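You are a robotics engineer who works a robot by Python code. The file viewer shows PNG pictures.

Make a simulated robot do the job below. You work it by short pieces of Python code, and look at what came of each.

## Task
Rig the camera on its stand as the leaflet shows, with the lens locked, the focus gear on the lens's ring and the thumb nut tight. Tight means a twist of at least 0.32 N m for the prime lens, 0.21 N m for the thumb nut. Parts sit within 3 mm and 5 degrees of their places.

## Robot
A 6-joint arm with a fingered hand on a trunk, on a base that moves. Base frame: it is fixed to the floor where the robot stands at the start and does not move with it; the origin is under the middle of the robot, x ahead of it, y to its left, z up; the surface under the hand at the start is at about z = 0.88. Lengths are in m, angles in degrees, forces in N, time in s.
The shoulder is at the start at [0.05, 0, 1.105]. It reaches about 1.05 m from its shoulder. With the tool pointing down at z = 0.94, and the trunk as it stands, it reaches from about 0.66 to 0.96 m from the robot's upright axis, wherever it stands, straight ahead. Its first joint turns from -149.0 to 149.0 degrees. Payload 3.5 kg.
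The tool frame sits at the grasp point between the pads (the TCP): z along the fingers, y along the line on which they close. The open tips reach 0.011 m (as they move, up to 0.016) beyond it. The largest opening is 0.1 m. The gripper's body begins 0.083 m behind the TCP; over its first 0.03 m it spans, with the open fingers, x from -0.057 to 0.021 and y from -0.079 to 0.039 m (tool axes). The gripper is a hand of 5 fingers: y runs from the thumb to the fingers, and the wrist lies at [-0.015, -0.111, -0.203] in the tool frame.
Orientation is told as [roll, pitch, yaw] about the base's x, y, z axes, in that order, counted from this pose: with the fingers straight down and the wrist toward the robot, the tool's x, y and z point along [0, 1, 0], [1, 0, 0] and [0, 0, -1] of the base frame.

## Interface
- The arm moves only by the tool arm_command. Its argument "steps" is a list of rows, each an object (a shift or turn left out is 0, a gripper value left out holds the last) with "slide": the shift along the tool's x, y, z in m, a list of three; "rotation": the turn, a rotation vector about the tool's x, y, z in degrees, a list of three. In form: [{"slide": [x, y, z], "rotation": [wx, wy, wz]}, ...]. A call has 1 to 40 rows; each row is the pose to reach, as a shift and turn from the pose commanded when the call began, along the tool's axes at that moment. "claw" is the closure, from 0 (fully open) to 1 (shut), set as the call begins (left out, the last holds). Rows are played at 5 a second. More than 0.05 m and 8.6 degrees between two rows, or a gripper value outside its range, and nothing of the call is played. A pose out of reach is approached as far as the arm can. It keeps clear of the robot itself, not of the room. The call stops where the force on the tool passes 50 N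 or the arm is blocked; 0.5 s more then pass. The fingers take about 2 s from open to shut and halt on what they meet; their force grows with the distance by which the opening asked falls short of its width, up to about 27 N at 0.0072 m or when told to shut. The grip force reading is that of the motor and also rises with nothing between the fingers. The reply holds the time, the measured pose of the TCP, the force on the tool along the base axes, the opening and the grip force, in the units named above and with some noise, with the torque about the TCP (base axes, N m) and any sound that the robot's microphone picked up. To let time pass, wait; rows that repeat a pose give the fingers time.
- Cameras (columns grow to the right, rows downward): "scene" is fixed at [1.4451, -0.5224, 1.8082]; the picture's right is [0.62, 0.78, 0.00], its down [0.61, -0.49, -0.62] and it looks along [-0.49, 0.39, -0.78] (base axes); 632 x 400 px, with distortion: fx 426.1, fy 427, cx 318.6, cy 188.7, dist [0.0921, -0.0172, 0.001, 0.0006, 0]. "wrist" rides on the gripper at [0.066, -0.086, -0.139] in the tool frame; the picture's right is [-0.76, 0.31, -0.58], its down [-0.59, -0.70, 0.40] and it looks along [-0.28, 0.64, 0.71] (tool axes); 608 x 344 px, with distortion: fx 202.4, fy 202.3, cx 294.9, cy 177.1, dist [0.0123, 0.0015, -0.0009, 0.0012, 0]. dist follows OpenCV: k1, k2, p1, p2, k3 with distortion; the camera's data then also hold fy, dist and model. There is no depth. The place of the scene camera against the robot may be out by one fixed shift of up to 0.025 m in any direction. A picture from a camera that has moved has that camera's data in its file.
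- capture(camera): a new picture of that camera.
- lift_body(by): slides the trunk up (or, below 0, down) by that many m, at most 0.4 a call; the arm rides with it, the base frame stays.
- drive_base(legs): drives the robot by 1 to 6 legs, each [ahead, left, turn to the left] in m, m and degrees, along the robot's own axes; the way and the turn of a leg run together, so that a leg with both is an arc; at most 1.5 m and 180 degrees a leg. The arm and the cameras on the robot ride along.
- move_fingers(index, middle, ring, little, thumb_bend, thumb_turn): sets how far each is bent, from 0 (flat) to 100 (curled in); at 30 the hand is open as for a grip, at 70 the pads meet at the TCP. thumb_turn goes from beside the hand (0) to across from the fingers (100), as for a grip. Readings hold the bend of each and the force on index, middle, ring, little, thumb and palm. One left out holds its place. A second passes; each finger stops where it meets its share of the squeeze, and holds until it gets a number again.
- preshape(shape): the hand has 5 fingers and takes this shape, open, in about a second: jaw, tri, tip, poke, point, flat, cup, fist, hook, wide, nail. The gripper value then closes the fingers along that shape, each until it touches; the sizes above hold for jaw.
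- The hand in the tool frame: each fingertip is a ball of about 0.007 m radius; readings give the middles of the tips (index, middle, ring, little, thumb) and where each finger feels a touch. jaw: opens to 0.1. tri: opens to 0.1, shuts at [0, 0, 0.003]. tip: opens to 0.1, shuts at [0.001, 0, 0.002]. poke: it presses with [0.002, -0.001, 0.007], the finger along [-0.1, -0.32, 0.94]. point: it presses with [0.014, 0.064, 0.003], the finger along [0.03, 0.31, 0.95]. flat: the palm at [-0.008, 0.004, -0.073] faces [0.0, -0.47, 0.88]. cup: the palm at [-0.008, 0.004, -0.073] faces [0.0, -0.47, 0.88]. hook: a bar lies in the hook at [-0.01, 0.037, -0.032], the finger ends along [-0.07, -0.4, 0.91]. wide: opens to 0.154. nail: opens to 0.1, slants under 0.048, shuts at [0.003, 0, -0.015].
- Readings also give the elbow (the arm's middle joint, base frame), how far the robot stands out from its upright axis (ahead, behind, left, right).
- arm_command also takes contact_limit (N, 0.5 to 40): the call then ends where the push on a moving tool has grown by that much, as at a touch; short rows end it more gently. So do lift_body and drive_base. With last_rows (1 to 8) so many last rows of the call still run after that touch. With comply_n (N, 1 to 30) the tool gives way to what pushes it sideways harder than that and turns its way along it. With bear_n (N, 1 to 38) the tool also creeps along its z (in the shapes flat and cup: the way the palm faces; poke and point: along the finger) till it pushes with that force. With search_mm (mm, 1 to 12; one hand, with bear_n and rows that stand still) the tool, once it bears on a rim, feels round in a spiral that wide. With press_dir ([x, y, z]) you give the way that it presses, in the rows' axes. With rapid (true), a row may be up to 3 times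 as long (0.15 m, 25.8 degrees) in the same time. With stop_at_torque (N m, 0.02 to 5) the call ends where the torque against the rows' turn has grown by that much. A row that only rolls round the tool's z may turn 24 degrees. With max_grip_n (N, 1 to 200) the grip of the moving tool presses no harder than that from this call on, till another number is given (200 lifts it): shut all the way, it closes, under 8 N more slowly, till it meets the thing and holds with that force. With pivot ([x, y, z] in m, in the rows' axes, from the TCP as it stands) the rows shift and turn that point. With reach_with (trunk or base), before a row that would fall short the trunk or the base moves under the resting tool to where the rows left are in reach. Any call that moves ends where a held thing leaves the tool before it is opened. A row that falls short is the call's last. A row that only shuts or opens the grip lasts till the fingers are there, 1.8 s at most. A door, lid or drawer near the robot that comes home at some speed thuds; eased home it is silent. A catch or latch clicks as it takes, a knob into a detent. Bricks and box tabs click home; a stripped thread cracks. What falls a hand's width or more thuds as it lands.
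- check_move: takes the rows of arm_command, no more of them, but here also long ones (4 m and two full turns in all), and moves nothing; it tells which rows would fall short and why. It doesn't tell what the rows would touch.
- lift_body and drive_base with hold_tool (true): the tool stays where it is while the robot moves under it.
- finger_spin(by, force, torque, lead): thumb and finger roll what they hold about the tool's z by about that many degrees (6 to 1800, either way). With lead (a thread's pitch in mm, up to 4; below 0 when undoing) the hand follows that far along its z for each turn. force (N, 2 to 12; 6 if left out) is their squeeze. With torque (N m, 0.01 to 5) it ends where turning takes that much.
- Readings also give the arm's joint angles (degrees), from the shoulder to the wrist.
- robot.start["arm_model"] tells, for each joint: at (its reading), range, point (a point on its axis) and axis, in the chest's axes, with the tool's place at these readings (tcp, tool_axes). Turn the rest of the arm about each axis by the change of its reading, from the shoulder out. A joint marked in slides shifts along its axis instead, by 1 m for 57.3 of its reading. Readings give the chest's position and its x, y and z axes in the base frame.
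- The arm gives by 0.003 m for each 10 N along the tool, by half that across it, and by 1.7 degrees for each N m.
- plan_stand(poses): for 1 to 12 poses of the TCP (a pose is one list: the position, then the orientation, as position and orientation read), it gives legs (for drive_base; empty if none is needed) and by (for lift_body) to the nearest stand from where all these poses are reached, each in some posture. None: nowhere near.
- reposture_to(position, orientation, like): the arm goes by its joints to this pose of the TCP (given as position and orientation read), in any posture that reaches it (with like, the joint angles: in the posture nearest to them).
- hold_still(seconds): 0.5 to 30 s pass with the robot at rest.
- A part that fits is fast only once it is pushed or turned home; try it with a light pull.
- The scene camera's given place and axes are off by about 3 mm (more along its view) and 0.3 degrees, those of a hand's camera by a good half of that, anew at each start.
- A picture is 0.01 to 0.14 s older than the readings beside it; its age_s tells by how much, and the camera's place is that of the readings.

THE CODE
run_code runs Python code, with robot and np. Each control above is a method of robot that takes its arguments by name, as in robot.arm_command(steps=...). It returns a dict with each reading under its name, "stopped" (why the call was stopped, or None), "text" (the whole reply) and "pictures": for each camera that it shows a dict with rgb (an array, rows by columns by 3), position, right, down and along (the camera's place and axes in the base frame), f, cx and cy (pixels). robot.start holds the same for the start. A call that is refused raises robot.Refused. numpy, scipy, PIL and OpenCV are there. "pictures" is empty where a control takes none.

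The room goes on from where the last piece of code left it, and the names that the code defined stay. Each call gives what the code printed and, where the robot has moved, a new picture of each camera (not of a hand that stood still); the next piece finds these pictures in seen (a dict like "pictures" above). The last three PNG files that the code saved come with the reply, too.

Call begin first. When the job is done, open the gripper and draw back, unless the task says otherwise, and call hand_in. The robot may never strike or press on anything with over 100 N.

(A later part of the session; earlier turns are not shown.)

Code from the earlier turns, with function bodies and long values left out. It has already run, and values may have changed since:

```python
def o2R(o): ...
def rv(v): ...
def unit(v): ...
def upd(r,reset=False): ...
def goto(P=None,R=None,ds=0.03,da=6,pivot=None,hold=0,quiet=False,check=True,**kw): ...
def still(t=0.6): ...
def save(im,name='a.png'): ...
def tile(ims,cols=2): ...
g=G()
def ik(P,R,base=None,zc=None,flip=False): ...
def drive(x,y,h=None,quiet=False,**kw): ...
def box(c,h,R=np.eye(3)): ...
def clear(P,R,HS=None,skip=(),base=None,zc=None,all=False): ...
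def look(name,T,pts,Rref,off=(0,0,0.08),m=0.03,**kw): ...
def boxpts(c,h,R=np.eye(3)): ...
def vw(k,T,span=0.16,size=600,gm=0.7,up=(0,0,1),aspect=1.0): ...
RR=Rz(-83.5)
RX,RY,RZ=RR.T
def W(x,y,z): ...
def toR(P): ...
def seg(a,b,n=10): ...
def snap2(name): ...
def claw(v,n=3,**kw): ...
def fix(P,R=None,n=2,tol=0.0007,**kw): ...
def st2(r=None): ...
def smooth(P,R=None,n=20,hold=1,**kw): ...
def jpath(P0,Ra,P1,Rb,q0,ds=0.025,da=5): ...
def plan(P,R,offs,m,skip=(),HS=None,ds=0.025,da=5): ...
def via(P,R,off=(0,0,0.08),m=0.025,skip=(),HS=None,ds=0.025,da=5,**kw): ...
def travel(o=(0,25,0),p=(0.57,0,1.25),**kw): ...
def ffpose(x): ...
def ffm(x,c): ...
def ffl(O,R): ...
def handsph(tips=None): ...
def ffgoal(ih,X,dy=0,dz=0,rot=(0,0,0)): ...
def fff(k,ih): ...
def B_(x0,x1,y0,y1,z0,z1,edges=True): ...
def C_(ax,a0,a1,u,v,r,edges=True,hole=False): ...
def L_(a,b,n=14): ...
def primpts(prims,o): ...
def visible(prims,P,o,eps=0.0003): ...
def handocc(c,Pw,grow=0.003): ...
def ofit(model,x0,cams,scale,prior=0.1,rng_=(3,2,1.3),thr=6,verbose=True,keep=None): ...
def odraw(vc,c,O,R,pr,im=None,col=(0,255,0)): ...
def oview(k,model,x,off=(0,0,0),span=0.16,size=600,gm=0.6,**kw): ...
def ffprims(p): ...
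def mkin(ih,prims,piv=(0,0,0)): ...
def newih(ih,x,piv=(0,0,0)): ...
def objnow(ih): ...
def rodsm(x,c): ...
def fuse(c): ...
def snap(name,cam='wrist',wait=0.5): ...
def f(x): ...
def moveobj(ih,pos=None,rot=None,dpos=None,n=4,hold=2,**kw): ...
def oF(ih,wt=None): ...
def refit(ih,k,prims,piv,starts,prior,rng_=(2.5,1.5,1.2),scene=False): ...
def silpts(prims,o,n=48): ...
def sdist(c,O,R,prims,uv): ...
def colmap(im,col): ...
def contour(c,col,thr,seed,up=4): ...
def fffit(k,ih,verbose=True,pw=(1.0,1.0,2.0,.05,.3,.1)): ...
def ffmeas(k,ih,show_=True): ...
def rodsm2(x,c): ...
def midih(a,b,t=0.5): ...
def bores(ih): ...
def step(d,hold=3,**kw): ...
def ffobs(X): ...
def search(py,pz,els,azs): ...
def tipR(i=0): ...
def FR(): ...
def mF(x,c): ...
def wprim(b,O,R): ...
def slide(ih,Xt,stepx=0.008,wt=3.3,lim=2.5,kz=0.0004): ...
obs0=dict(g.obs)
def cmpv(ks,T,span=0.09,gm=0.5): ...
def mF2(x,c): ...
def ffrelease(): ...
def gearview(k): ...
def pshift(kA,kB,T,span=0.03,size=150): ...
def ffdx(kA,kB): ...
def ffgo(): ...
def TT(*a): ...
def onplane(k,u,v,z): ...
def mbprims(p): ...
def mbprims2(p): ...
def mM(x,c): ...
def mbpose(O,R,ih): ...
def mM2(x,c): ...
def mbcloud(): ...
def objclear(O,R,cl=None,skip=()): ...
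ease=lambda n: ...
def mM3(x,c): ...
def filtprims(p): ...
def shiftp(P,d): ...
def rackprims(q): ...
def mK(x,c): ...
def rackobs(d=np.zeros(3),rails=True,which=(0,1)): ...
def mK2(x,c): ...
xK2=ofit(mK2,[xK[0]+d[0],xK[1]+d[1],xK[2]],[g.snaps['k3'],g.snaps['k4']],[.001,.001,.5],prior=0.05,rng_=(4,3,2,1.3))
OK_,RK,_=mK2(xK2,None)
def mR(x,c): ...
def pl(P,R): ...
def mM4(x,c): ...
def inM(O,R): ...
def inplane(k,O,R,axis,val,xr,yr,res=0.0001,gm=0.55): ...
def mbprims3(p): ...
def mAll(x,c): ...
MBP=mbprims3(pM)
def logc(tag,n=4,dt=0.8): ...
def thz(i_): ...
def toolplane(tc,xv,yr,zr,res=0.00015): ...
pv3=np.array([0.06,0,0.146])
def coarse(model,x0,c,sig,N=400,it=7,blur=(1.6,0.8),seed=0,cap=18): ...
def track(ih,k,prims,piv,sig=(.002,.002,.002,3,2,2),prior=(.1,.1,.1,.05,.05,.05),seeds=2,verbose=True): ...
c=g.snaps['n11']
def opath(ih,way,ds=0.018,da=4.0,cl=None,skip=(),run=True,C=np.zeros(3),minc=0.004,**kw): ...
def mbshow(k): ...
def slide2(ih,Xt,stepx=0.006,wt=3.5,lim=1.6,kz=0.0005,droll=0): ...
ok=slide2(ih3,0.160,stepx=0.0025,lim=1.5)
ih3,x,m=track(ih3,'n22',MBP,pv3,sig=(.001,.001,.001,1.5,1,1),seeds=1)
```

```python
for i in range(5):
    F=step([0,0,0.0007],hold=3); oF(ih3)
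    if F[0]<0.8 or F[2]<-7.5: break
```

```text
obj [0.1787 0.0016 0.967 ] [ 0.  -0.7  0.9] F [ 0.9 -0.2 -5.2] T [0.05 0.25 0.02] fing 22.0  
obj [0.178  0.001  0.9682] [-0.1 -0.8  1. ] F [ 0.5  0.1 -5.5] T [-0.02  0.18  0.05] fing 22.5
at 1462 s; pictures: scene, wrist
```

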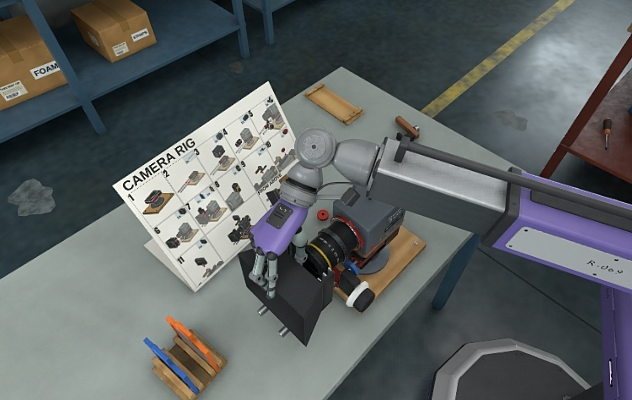

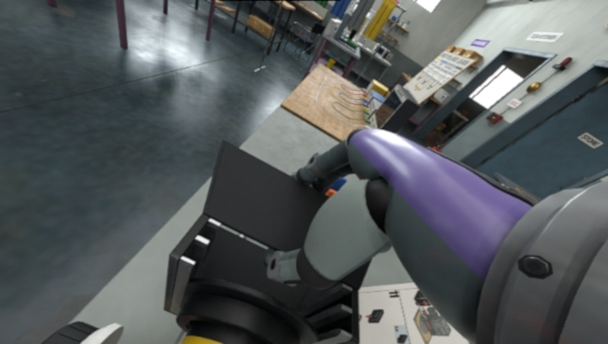

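```python
for i in range(12):
    F=step([-0.0015,0,0 if FR()[2]>-5.5 or i<2 else -0.0003],hold=3); oF(ih3)
    if F[0]>2.0: break
snap2('n23'); ih3,x,m=track(ih3,'n23',MBP,pv3,sig=(.001,.001,.001,1.5,1,1),seeds=1); oF(ih3); mbshow('n23'); print(g.r['joint angles'])
```

```text
obj [0.1768 0.0007 0.9686] [-0.1 -0.8  1. ] F [ 2.8  0.2 -5.1] T [-0.    0.54  0.09] fing 22.8  
n23 moved [ 0.2  0.  -1.4] [-0.4  0.5 -0.1] score 8.74
obj [0.1758 0.0003 0.9681] [-0.4 -0.3  0.9] F [ 1.7  0.1 -5.2] T [-0.02  0.29  0.04] fing 22.9  
[-3.0, 96.9, 0.0, 10.1, 48.6, -85.7, -59.9]
at 1464 s; pictures: scene, wrist, a.png
```

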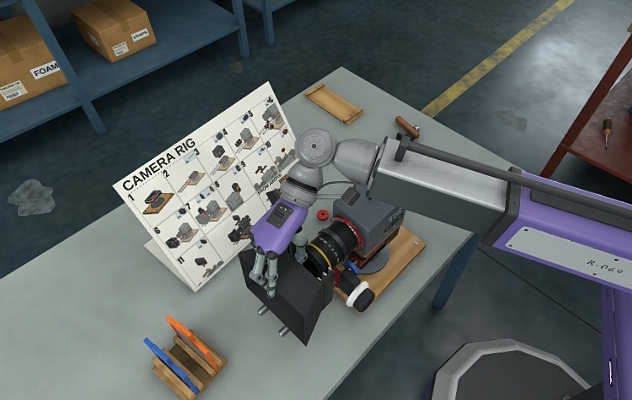

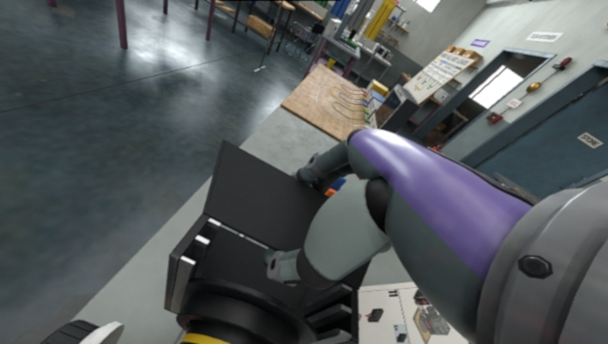

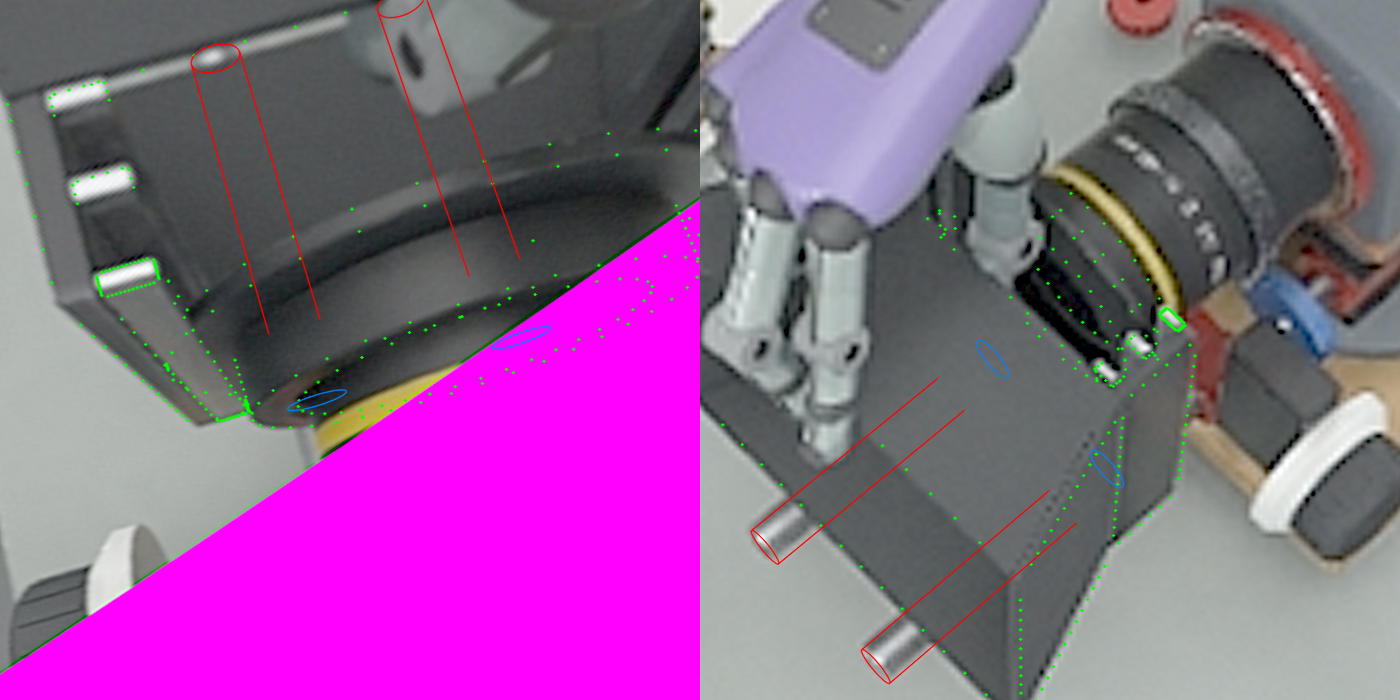

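```python
for i in range(5):
    F=step([0,-0.0008,0],hold=3); oF(ih3)
    if F[0]<0.7 or abs(F[1])>2.5: break
for i in range(10):
    F=step([-0.0012,0,0],hold=3); oF(ih3)
    if F[0]>2.0: break
snap2('n24'); ih3,x,m=track(ih3,'n24',MBP,pv3,sig=(.001,.001,.001,1.5,1,1),seeds=1); oF(ih3); mbshow('n24')
```

```text
obj [0.1766 0.0003 0.9671] [-0.5 -0.2  1. ] F [ 1.8 -0.3 -3.4] T [0.06 0.24 0.03] fing 22.6  
obj [ 0.177  -0.0001  0.9667] [-0.5 -0.2  0.9] F [ 1.4 -0.1 -2.9] T [ 0.02  0.16 -0.01] fing 21.9  
obj [ 0.177  -0.0029  0.9675] [-0.5 -0.2  0.9] F [ 0.4  0.6 -5.1] T [-0.05  0.14  0.03] fing 22.0  
obj [ 0.1766 -0.0024  0.9674] [-0.5 -0.2  0.9] F [ 0.9  0.2 -4.7] T [-0.01  0.19  0.05] fing 22.2  
obj [ 0.174  -0.0006  0.967 ] [-0.5 -0.2  0.9] F [ 1.   0.  -4.2] T [0.03 0.18 0.03] fing 22.2  
obj [ 0.1713 -0.0024  0.968 ] [-0.5 -0.2  0.9] F [ 1.1 -0.4 -4.4] T [ 0.12  0.2  -0.02] fing 23.2  
obj [ 0.1715 -0.001   0.9678] [-0.5 -0.3  0.9] F [ 1.3 -0.2 -4.7] T [0.05 0.18 0.06] fing 24.1  
obj [ 0.1703 -0.0008  0.9678] [-0.4 -0.2  0.9] F [ 1.4  0.1 -4. ] T [-0.01  0.22  0.04] fing 22.6  
obj [ 0.169  -0.0016  0.967 ] [-0.4 -0.2  0.9] F [ 1.3 -0.3 -3.5] T [0.08 0.21 0.04] fing 21.8  
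obj [ 0.1683 -0.0022  0.9673] [-0.4 -0.1  0.9] F [ 4.  -0.8 -3.9] T [ 0.1   0.6  -0.06] fing 23.3  
n24 moved [ 0.4 -0.1 -0.1] [ 0.3  0.1 -0.6] score 9.07
obj [0.1688 0.0005 0.9672] [-0.1 -0.1  0.3] F [ 3.9 -0.7 -4.4] T [ 0.12  0.64 -0.02] fing 23.6
at 1473 s; pictures: scene, wrist, a.png
```

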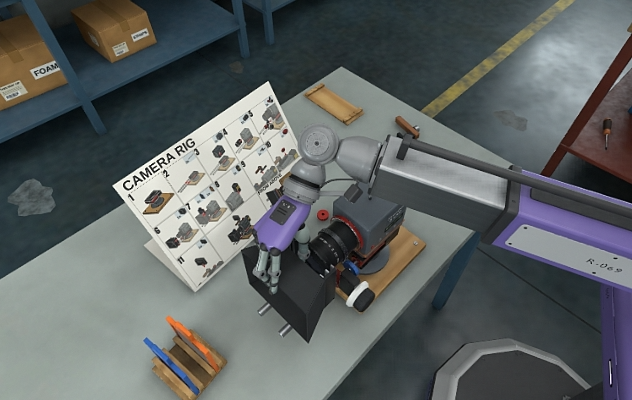

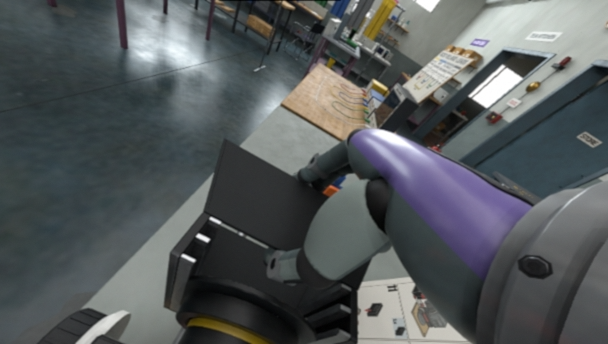

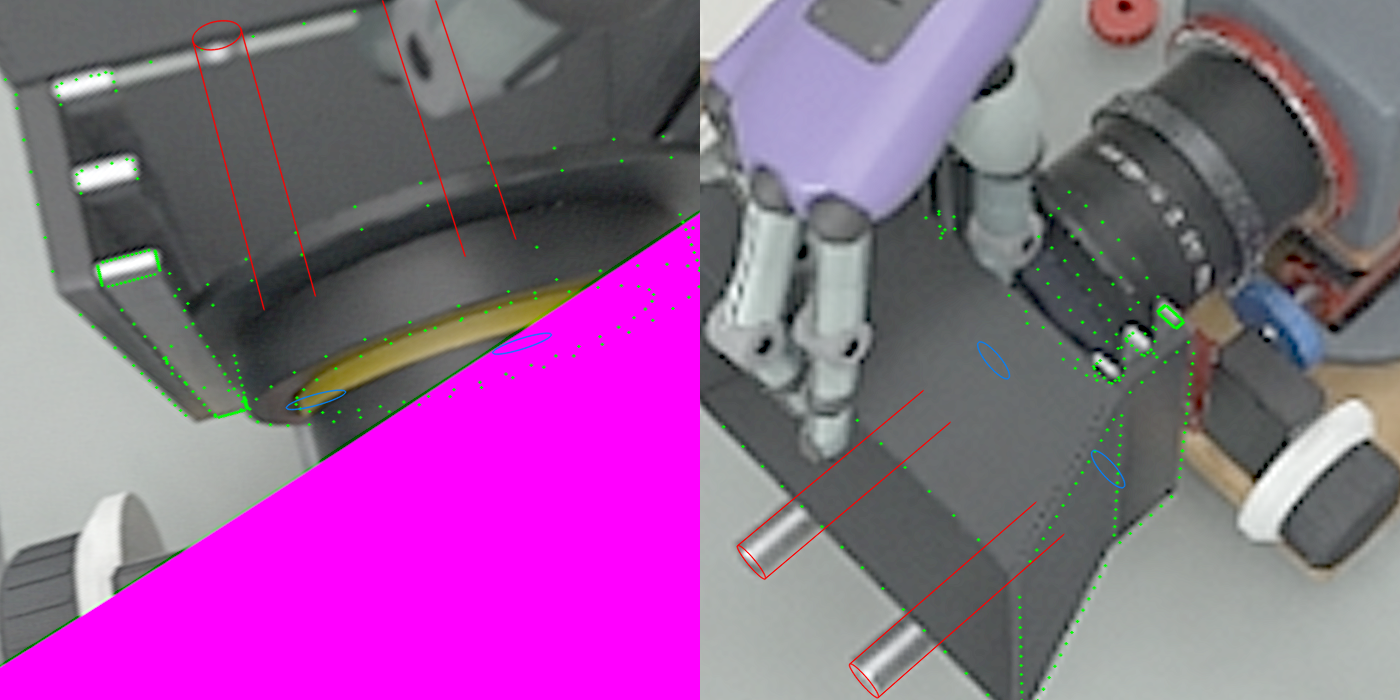

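```python
step([0.0005,0,-0.001],hold=2); oF(ih3)
OMf=g.P+g.R@ih3[0]; RMf=g.R@ih3[1]
for t in ([0,-0.0437,0.003],[0.009,0.0435,0.003],[-0.009,0.0435,0.003]): print((RMf.T@(g.P+g.R@np.array(t)-OMf)).round(4))
claw(0.33,4); st2(); claw(0.26,4); st2(); inM(OMf,RMf); print(g.r['gripper_width'])
```

```text
obj [ 0.1685 -0.0011  0.9673] [-0.1 -0.1  0.3] F [ 4.7 -0.6 -4. ] T [ 0.14  0.75 -0.02] fing 23.5  
[0.0204 0.002  0.1283]
[0.1055 0.0114 0.1469]
[ 0.1065 -0.0061  0.1427]
1476.3 [ 1.1264 -0.3467  1.1079] [-0.14, -1.35, -0.92] [-0.01, 0.01, 0.01] [0.9, 0.2, 0.0, 0.0, 0.0, 0.1] [-0.0031, None, None, None, None]
1477.8 [ 1.1256 -0.3482  1.1076] [0.05, -1.81, 1.04] [0.12, 0.0, 0.06] [0.1, 0.1, 0.0, 0.0, 3.1, 0.0] [None, None, None, None, -0.0123]
tips [[0.1071, 0.0123, 0.1478], [0.1074, -0.0054, 0.1421], [0.0406, -0.0311, 0.1712], [0.04, -0.0421, 0.1769], [0.0206, 0.0027, 0.1292]]
touch [None, None, None, None, [0.002, -0.003, 0.1402]]
0.0769
at 1478 s; pictures: scene, wrist
```

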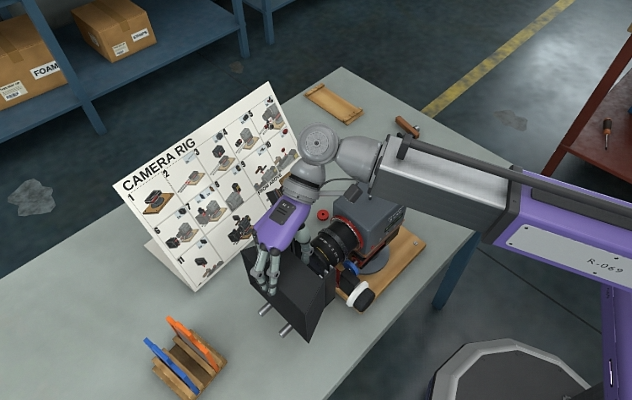

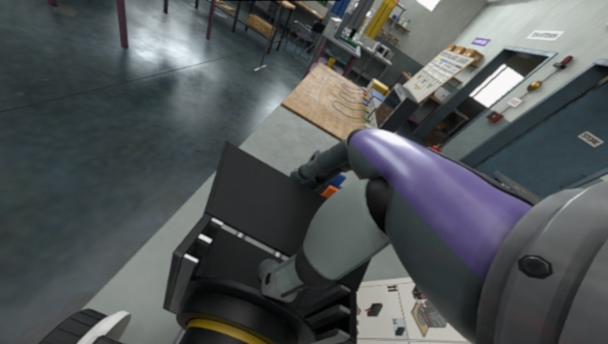

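```python
r=goto(g.cP+RZ*0.004,ds=0.002,hold=1,quiet=True); st2()
r=goto(g.cP+RZ*0.005-RX*0.0015,ds=0.002,hold=1,quiet=True,contact_limit=2.5); st2()
r=goto(g.cP+RZ*0.012-RX*0.0005,ds=0.003,hold=1,quiet=True,contact_limit=2.5); st2()
r=goto(g.cP+RZ*0.02+RX*0.01,ds=0.01,hold=0,quiet=True); st2(); snap2('n25')
obs0['mb']=box(W(0.168+0.04,0,0.9685+0.07),[0.056,0.087,0.084],RR); g.obs={**obs0,**rackobs()}
def mMf(x,c): return W(*x[:3]),RR@rv(x[3:6]),MBP
xMf=ofit(mMf,[0.168,0,0.968,0,0,0],[g.snaps['n25'],g.snaps['n25s']],[.001]*3+[1]*3,prior=0.2,rng_=(2.5,1.8,1.2),thr=4)
save(tile([oview(k,mMf,xMf,(0.02,0,0.08),0.24,700,0.5) for k in('n25','n25s')]))
```

```text
1478.9 [ 1.1259 -0.3464  1.1102] [0.0, -2.1, 1.2] [0.04, 0.0, 0.01] [0.0, 0.0, 0.1, 0.0, 1.4, 0.1] [None, None, None, None, -0.0089]
1479.8 [ 1.1251 -0.3466  1.1144] [-0.5, -0.6, -0.9] [0.01, 0.0, 0.0] [0.0, 0.0, 0.1, 0.0, 0.0, 0.0] []
1481.8 [ 1.1246 -0.3453  1.1259] [-0.5, -0.7, 0.3] [-0.01, 0.02, 0.0] [0.1, 0.0, 0.0, 0.1, 0.1, 0.0] []
1482.9 [ 1.1284 -0.3554  1.1464] [0.7, -0.6, 0.2] [-0.01, -0.04, 0.01] [0.1, 0.0, 0.0, 0.1, 0.0, 0.0] []
fit [ 0.1685  0.0018  0.9701  0.692  -0.2209  0.2578] n [201, 220] med 0.24
at 1483 s; pictures: scene, wrist, a.png
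```

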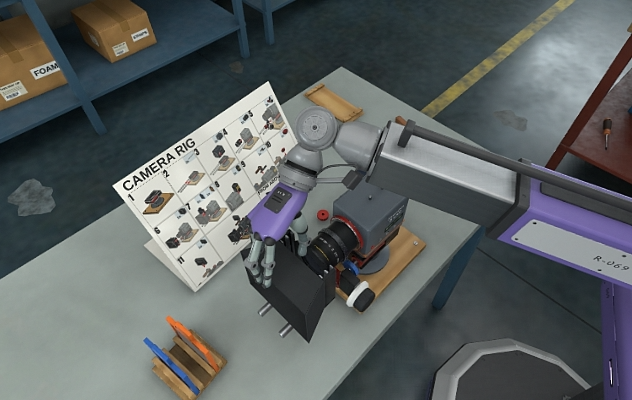

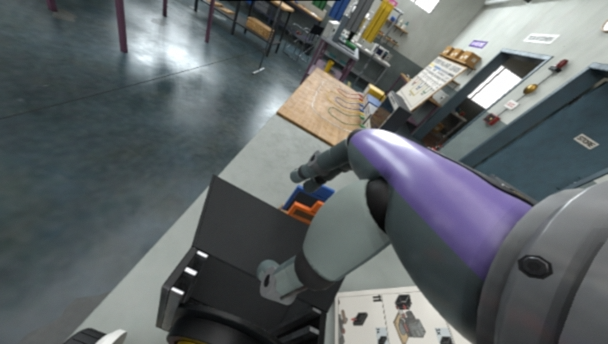

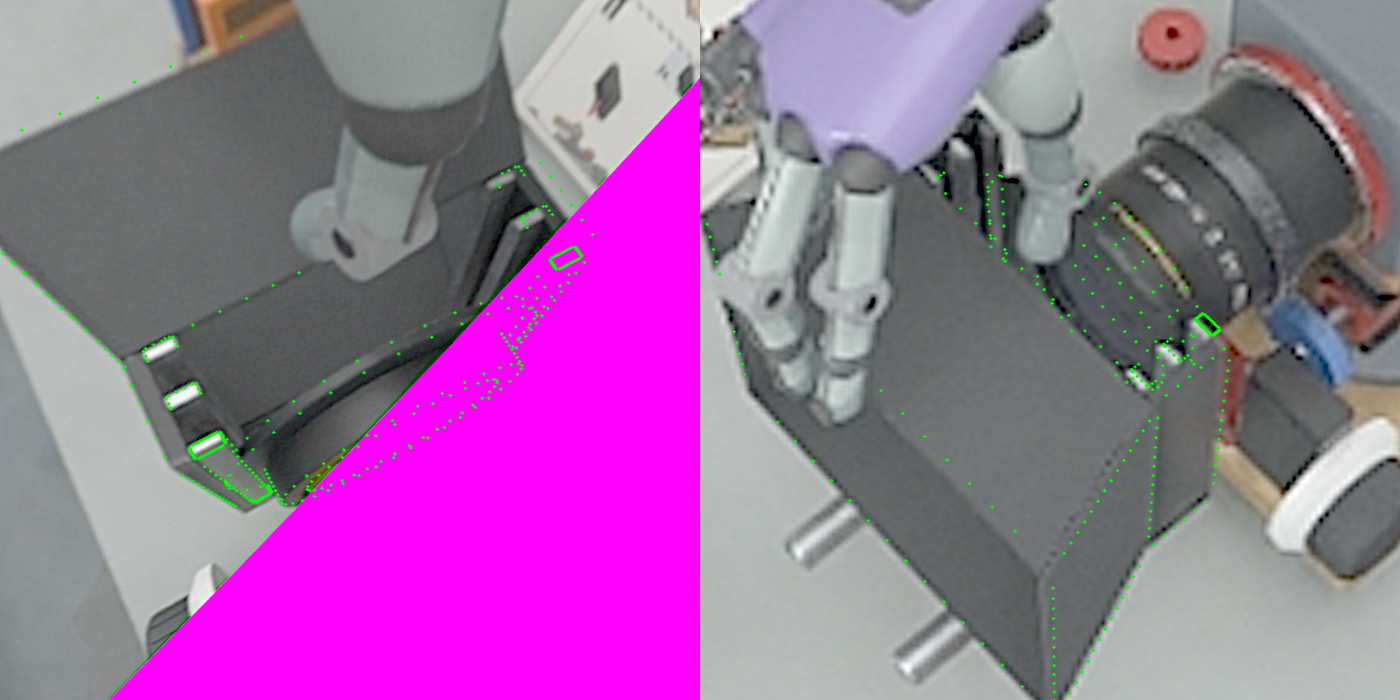

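```python
goto(g.cP+RZ*0.03+RX*0.04,quiet=True); travel(); drive(1.86,-0.36,-173.5)
T=W(0.17,0.03,1.04); pts=boxpts(W(0.17,0.04,1.04),[0.09,0.02,0.08],RR)
c=look('q1',T,pts,o2R([12,16,134]),vdir=RR@unit([0.1,-0.9,-0.4]),vtol=10,maxang=120,m=0.03,dmax=0.3); print(toR(c['position']))
T2=W(0.18,0.0,1.11); pts=boxpts(T2,[0.03,0.065,0.005],RR)
c=look('q2',T2,pts,g.cR,vdir=RR@unit([0.0,-0.1,-1]),vtol=6,maxang=120,m=0.03,dmax=0.25); print(toR(c['position'])); snap('q2s','scene',0)
xMf=ofit(mMf,xMf,[g.snaps['q1'],g.snaps['q2']],[.001]*3+[1]*3,prior=0.1,rng_=(2.5,1.8,1.2),thr=4)
save(tile([oview('q1',mMf,xMf,(0.0,0.03,0.07),0.24,700,0.55),oview('q2',mMf,xMf,(0.01,0,0.14),0.17,700,0.55,up=RX)]))
```

```text
t 1492.9 P [1.2984, -0.4228, 1.2529] o [-0.1, 24.8, -173.9] F [0.0, 0.8, -0.3] T [0.0, 0.04, 0.02] w 0.0759 gf 0.0 stop: None
   base [1.8631, -0.3614, -173.4] [0.647, 0.343, 0.31, 0.31]
q1 no view
Traceback (most recent call last):
  File "code242", line 3, in <module>
    c=look('q1',T,pts,o2R([12,16,134]),vdir=RR@unit([0.1,-0.9,-0.4]),vtol=10,maxang=120,m=0.03,dmax=0.3); print(toR(c['position']))
                                                                                                                    ~^^^^^^^^^^^^
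TypeError: 'NoneType' object is not subscriptable
at 1493 s; pictures: scene, wrist
```

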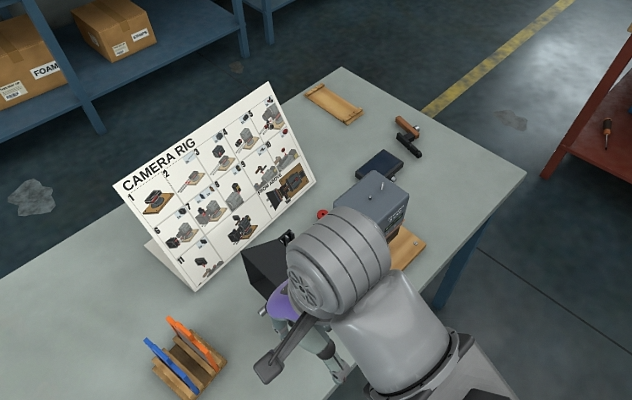

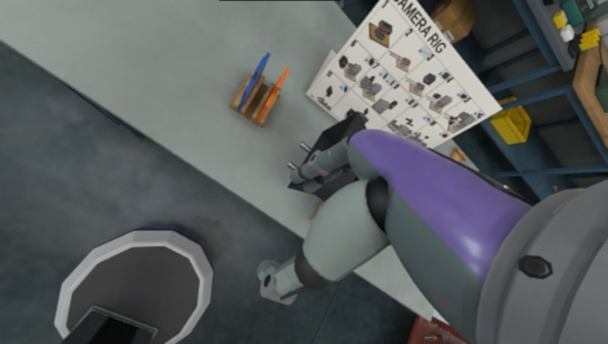

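```python
drive(1.96,-0.35,quiet=True)
c=look('q1',T,pts,o2R([12,16,134]),vdir=RR@unit([0.1,-0.85,-0.5]),vtol=14,maxang=120,m=0.03,dmax=0.3); print(c and toR(c['position']))
T2=W(0.18,0.0,1.11); pts2=boxpts(T2,[0.03,0.065,0.005],RR)
c=look('q2',T2,pts2,g.cR,vdir=RR@unit([0.0,-0.1,-1]),vtol=8,maxang=120,m=0.03,dmax=0.25); print(c and toR(c['position'])); snap('q2s','scene',0)
ks=[k for k in('q1','q2') if k in g.snaps]
xMf=ofit(mMf,xMf,[g.snaps[k] for k in ks],[.001]*3+[1]*3,prior=0.1,rng_=(2.5,1.8,1.2),thr=4)
save(tile([oview(k,mMf,xMf,(0.0,0.02,0.09),0.22,700,0.55,up=RX if k=='q2' else RZ) for k in ks]))
```

```text
q1 1.22 [ 1.1446 -0.2425  1.1649] [-53.4, -10.2, -128.1] [19.2, 97.8, 0.0, 5.8, 35.4, -35.7, -95.9]
[0.1695 0.1994 1.1772]
q2 1.81 [ 1.1444 -0.189   1.1586] [-20.0, 8.4, 141.8] [12.3, 103.0, 0.0, 15.9, -29.5, -86.0, 22.0]
[0.2001 0.0109 1.2743]
fit [0.1674 0.0017 0.9686 0.9774 0.4851 0.4521] n [224, 188] med 0.24
at 1506 s; pictures: scene, wrist, a.png
```

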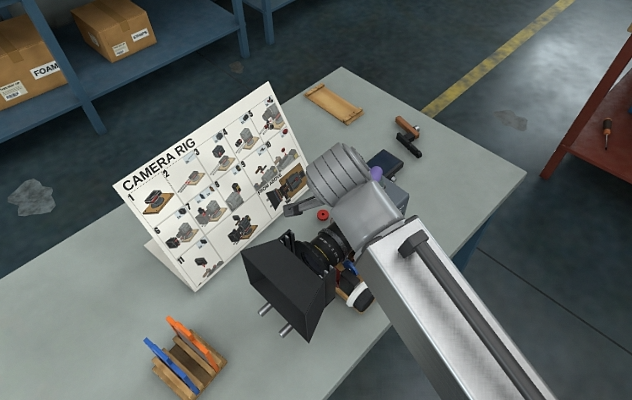

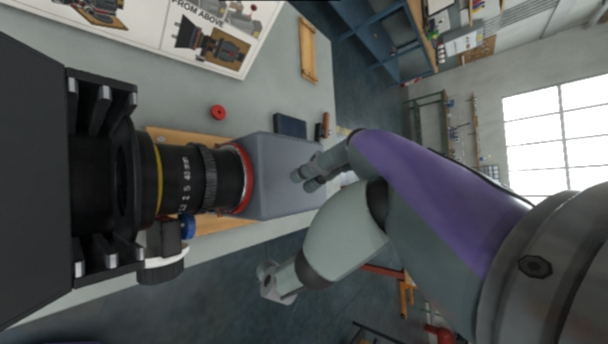

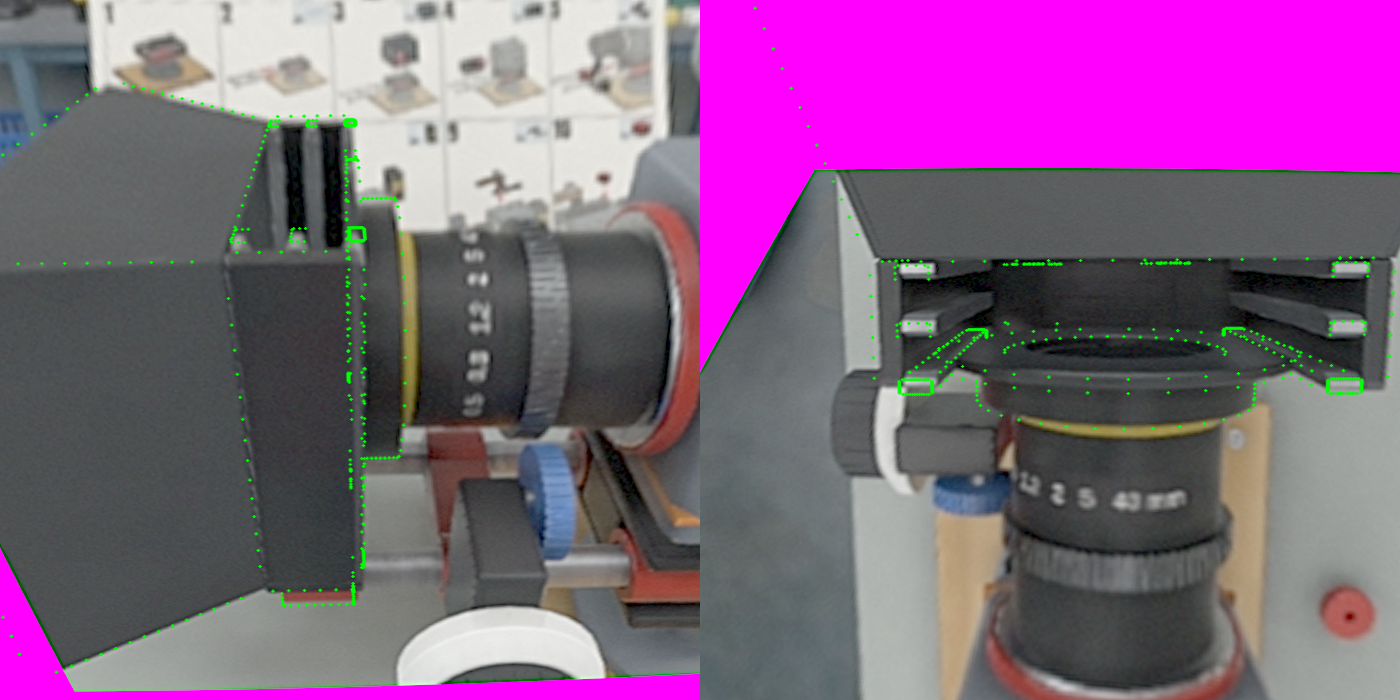

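```python
FP=filtprims([0.1076,0.113,0.0076,0.038,0.0282,0.007])
def mFl(x,c): return W(*x[:3]),RR@rv(x[3:6]),FP
def filt0(s):
    O=OK_+RK@[s*0.025,0,0.005]; return np.r_[toR(O),0,0,xK2[2]]
upd(robot.preshape(shape='tip')); claw(0.5,4); print(g.r['fingertips'],g.r['gripper_width'])
Rtf=rv([0,15,0])@np.array([[1.,0,0],[0,-1,0],[0,0,-1]])
def fgrasp(xf):
    O,R,_=mFl(xf,None); Rg=R@Rtf; return O+R@[0,0,0.113+0.0282-0.012]-Rg@[-0.0005,0,0.0035],Rg
xB=filt0(1); Pg,Rg=fgrasp(xB); print(ik(Pg,Rg),clear(Pg,Rg,all=True))
via(Pg+RZ*0.04,Rg,m=0.02); fix(Pg+RZ*0.04,Rg); snap2('u1')
xB=ofit(mFl,xB,[g.snaps['u1']],[.001]*3+[1]*3,prior=np.array([.2,.2,2,2,.3,.3]),rng_=(2.5,1.8,1.2))
save(oview('u1',mFl,xB,(0,0,0.1),0.16,800,0.7))
```

```text
[[-0.0002, 0.0311, 0.005], [-0.009, -0.0115, -0.0324], [-0.0241, -0.0169, -0.0409], [-0.0331, -0.0159, -0.0487], [0.0002, -0.0334, 0.0037]] 0.0496
(array([-11.8,  91.5,   0. ,  15.9, -17.7, -55.5,   4.5]), True) {'k8': 0.004, 'k7': 0.007, 'k6': 0.022, 'k5': 0.04}
fit [ 0.4568 -0.0793  0.8849 -1.0013  1.1296  8.0977] n [147] med 0.36
at 1517 s; pictures: scene, wrist, a.png
```

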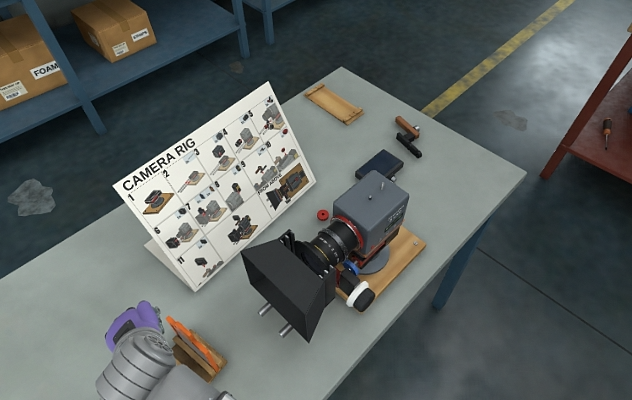

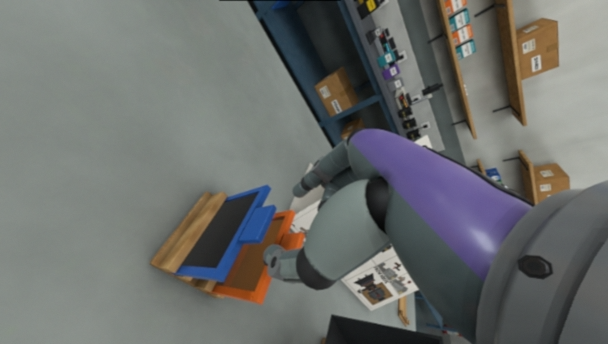

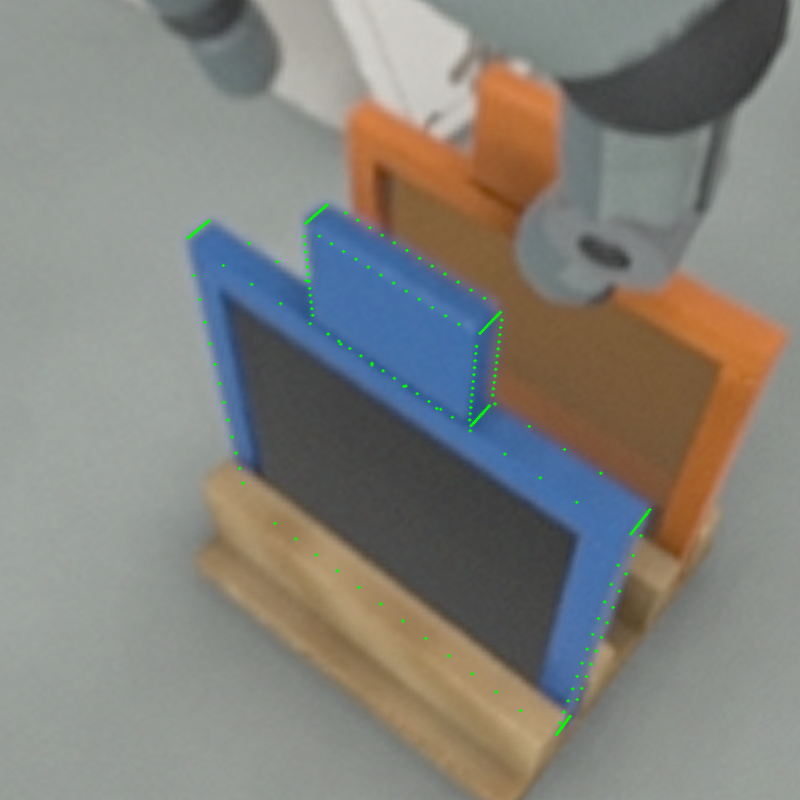

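```python
xB=(xB+filt0(1))/2; Pg,Rg=fgrasp(xB)
goto(Pg+RZ*0.015,Rg,ds=0.01,quiet=True); fix(Pg+RZ*0.015,Rg); r=goto(g.cP-RZ*0.015,ds=0.004,contact_limit=1.5,hold=1,quiet=True); fix(Pg,Rg); snap('u2')
xB=ofit(mFl,xB,[g.snaps['u1'],g.snaps['u2']],[.001]*3+[1]*3,prior=np.array([.2,.2,2,2,.3,.3]),rng_=(2,1.5,1.2)); O,R,_=mFl(xB,None); inM(O,R)
e=np.mean([R.T@(g.P+g.R@np.array(g.r['fingertips'][i])-O) for i in(0,4)],0); print(e)
if abs(e[0])>0.001: goto(g.cP-R[:,0]*e[0],quiet=True,hold=2); inM(O,R)
claw(1.0,9,max_grip_n=6); st2(); inM(O,R); snap('u3')
ihF=(g.R.T@(O-g.P),g.R.T@R); pvF=np.array([0,0,0.129])
smooth(g.cP+RZ*0.012,n=4,hold=2); st2(); snap('u4'); ihF,x,m=track(ihF,'u4',FP,pvF,sig=(.001,.001,.001,1.5,2,2),prior=(.3,.3,.5,.1,.1,.1),seeds=1); inM(g.P+g.R@ihF[0],g.R@ihF[1])
save(oview('u4',m,x,(0,0,0.08),0.18,800,0.7))
```

```text
fit [ 0.4564 -0.0798  0.8839 -1.2407  1.1229  8.3997] n [138, 92] med 0.26
tips [[0.0013, -0.031, 0.129], [0.0027, 0.0111, 0.1679], [-0.0098, 0.0166, 0.18], [-0.0165, 0.0156, 0.1897], [0.0029, 0.0335, 0.1309]]
touch []
[0.0021 0.0012 0.13  ]
tips [[-0.0, -0.0316, 0.1295], [0.0014, 0.0106, 0.1684], [-0.0111, 0.016, 0.1805], [-0.0179, 0.015, 0.1903], [0.0016, 0.0329, 0.1314]]
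touch []
1526.0 [ 1.0736 -0.5848  1.0186] [-0.09, 0.03, 0.07] [0.02, -0.02, -0.01] [7.0, 0.1, 0.0, 0.1, 6.8, 0.0] [0.0043, None, None, None, 0.0033]
tips [[-0.0001, -0.0234, 0.1311], [0.0068, 0.0144, 0.184], [-0.0067, 0.0182, 0.1923], [-0.014, 0.0164, 0.2031], [0.0018, 0.0278, 0.1317]]
touch [[0.0006, -0.0187, 0.1303], None, None, None, [0.0018, 0.022, 0.1318]]
1527.8 [ 1.0726 -0.5833  1.0316] [0.27, 0.05, -0.86] [0.01, -0.01, -0.02] [6.7, 0.0, 0.0, 0.0, 6.4, 0.0] [0.0045, None, None, None, 0.0025]
u4 moved [0.7 3.9 0.5] [-0.7  1.5  1. ] score 11.17
tips [[-0.0011, -0.0261, 0.1299], [0.0046, 0.0103, 0.1839], [-0.0089, 0.0144, 0.1919], [-0.0166, 0.0125, 0.2025], [0.0013, 0.0244, 0.1316]]
touch [[-0.0014, -0.0215, 0.1295], None, None, None, [0.0008, 0.0184, 0.1323]]
at 1528 s; pictures: scene, wrist, a.png
```

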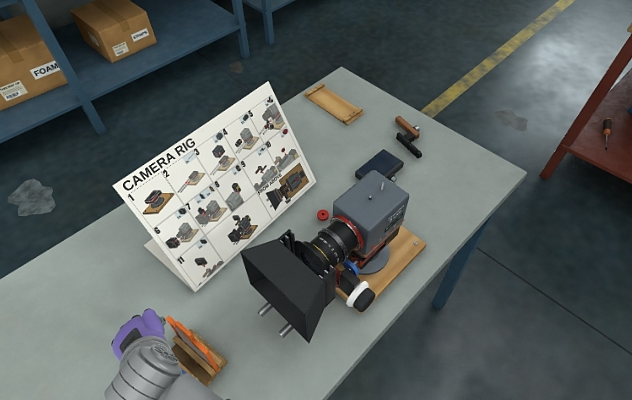

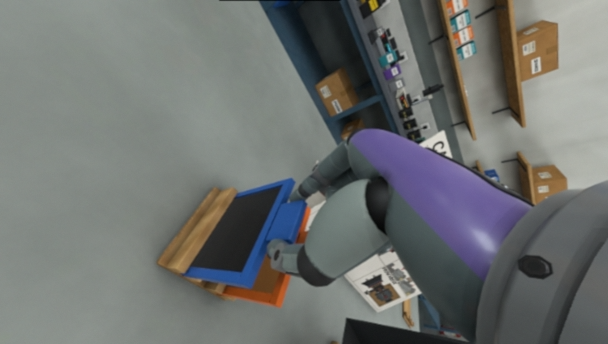

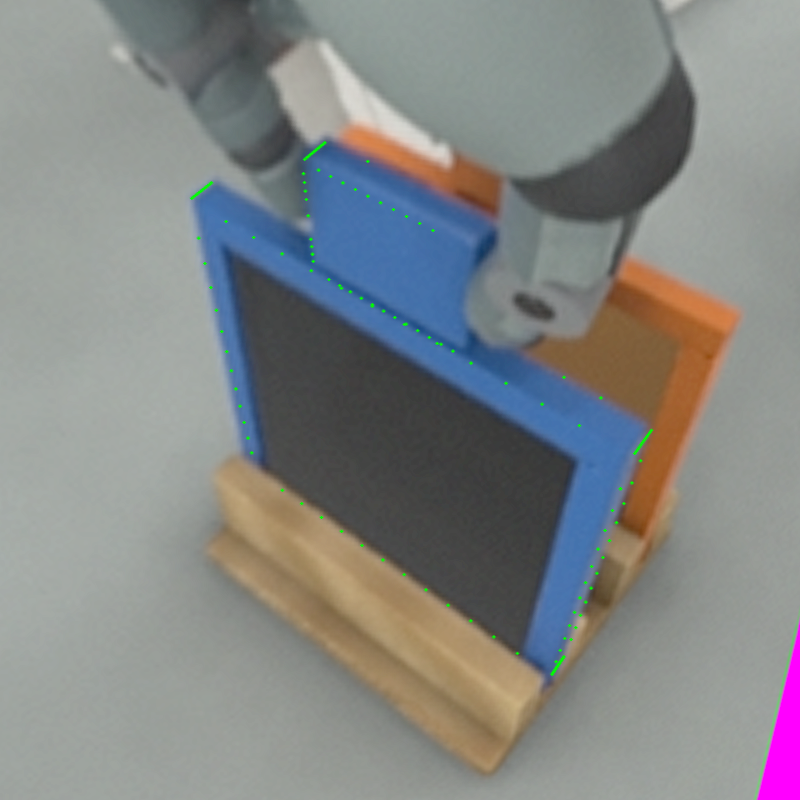

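```python
smooth(g.cP+RZ*0.03,n=6,hold=1); st2(); smooth(g.cP+RZ*0.11,n=10,hold=2); st2(); snap2('u5')
ihF,x,m=track(ihF,'u5',FP,pvF,sig=(.001,.001,.001,1.5,2,2),prior=(.3,.3,.5,.1,.1,.1),seeds=1); inM(g.P+g.R@ihF[0],g.R@ihF[1]); print(objnow(ihF))
save(tile([oview('u5',m,x,(0,0,0.07),0.18,700,0.7),oview('u5s',m,x,(0,0,0.07),0.2,700,0.7)]))
```

```text
1529.9 [ 1.0747 -0.5837  1.0617] [0.2, 0.4, -1.5] [0.01, 0.0, 0.0] [6.6, 0.1, 0.0, 0.0, 6.4, 0.0] [0.0019, None, None, None, 0.0024]
1532.8 [ 1.0764 -0.5842  1.1722] [0.21, 0.13, -1.32] [0.02, 0.02, -0.04] [6.5, 0.1, 0.0, 0.0, 6.4, 0.0] [0.0018, None, None, None, 0.0029]
u5 moved [-0.1 -1.1 -0.3] [ 1.7 -3.2 -0.3] score 9.9
tips [[0.0005, -0.0257, 0.1304], [0.0076, 0.0133, 0.1853], [-0.0056, 0.0175, 0.1938], [-0.0125, 0.0158, 0.2032], [0.0006, 0.0244, 0.1317]]
touch [[0.0009, -0.0205, 0.1326], None, None, None, [0.0009, 0.0202, 0.131]]
(array([ 0.4592, -0.0721,  1.037 ]), array([-0.0243, -0.4616,  9.1532]))
Traceback (most recent call last):
  File "code246", line 3, in <module>
    save(tile([oview('u5',m,x,(0,0,0.07),0.18,700,0.7),oview('u5s',m,x,(0,0,0.07),0.2,700,0.7)]))
                                                       ~~~~~^^^^^^^^^^^^^^^^^^^^^^^^^^^^^^^^^^
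  File "code2", line 17, in proj
    uv,_=cv2.projectPoints(Q,np.zeros(3),np.zeros(3),camK(c),np.array(c['dist'],float)); return uv[:,0]
                                                                                                ~~^^^^^
TypeError: 'NoneType' object is not subscriptable
at 1533 s; pictures: scene, wrist
```

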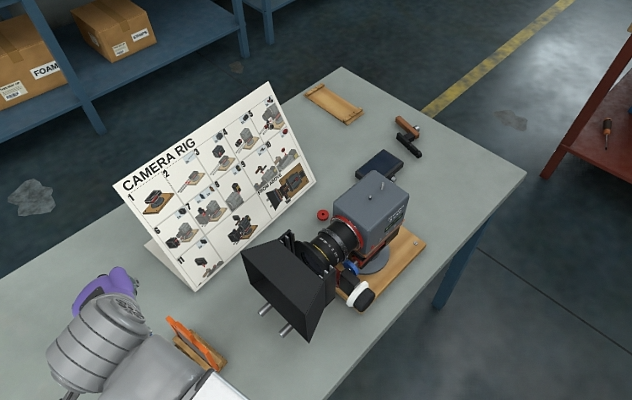

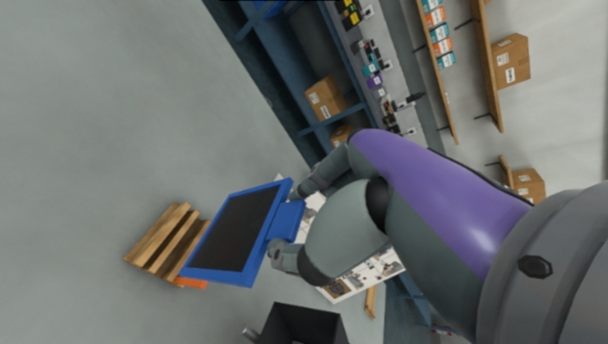

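```python
FC=np.vstack([seg([s*0.004,-0.054,0],[s*0.004,0.054,0],12) for s in(1,-1)]+[seg([0,s*0.054,0],[0,s*0.054,0.113],8) for s in(1,-1)])
g.obs={**obs0,**rackobs(which=(0,))}
OMf,RMf,_=mMf(xMf,None)
def slotpose(xs,h): return OMf+RMf@[xs,0,0.1422+h],RMf
O1,R1=slotpose(0.0191,0.03); O=g.cP+g.cR@ihF[0]
opath(ihF,[(np.r_[O[:2],1.145],g.cR@ihF[1]),(O1+RZ*0.006,R1)],cl=FC,ds=0.02)
O1,R1=slotpose(0.0191,0.012); P_,R_=mbpose(O1,R1,ihF); smooth(P_,R_,n=6); fix(P_,R_); still(0.6); snap2('u6')
ihF,x,m=track(ihF,'u6',FP,pvF,sig=(.001,.001,.001,1.5,2,2),prior=(.3,.3,.5,.1,.1,.1),seeds=1); print(objnow(ihF))
def fshow(k,off=(0,0,0.02),sp=0.17,scene=True):
    m=mkin(ihF,FP,pvF); ims=[]
    for kk in ((k,k+'s') if scene else (k,)):
        c=g.snaps[kk]; O,R,pr=m(np.zeros(6),c); v=vw(kk,O+R@np.array(off),sp,700,0.55); im=v['rgb']
        try: im=odraw(v,c,O,R,pr)
        except TypeError: pass
        try: im=odraw(v,c,OMf,RMf,MBP,im,(255,0,0))
        except TypeError: pass
        ims+=[v['rgb'],im]
    save(tile(ims))
fshow('u6')
```

```text
rows 32 hand (0.143, 'k6') thing (0.023, 'mb') every row is in reach
u6 moved [-0.1  0.9  1. ] [-1.  -0.5 -0.9] score 10.93
(array([ 0.189 , -0.0028,  1.123 ]), array([ 0.3849,  0.3243, -0.6268]))
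at 1544 s; pictures: scene, wrist, a.png
```

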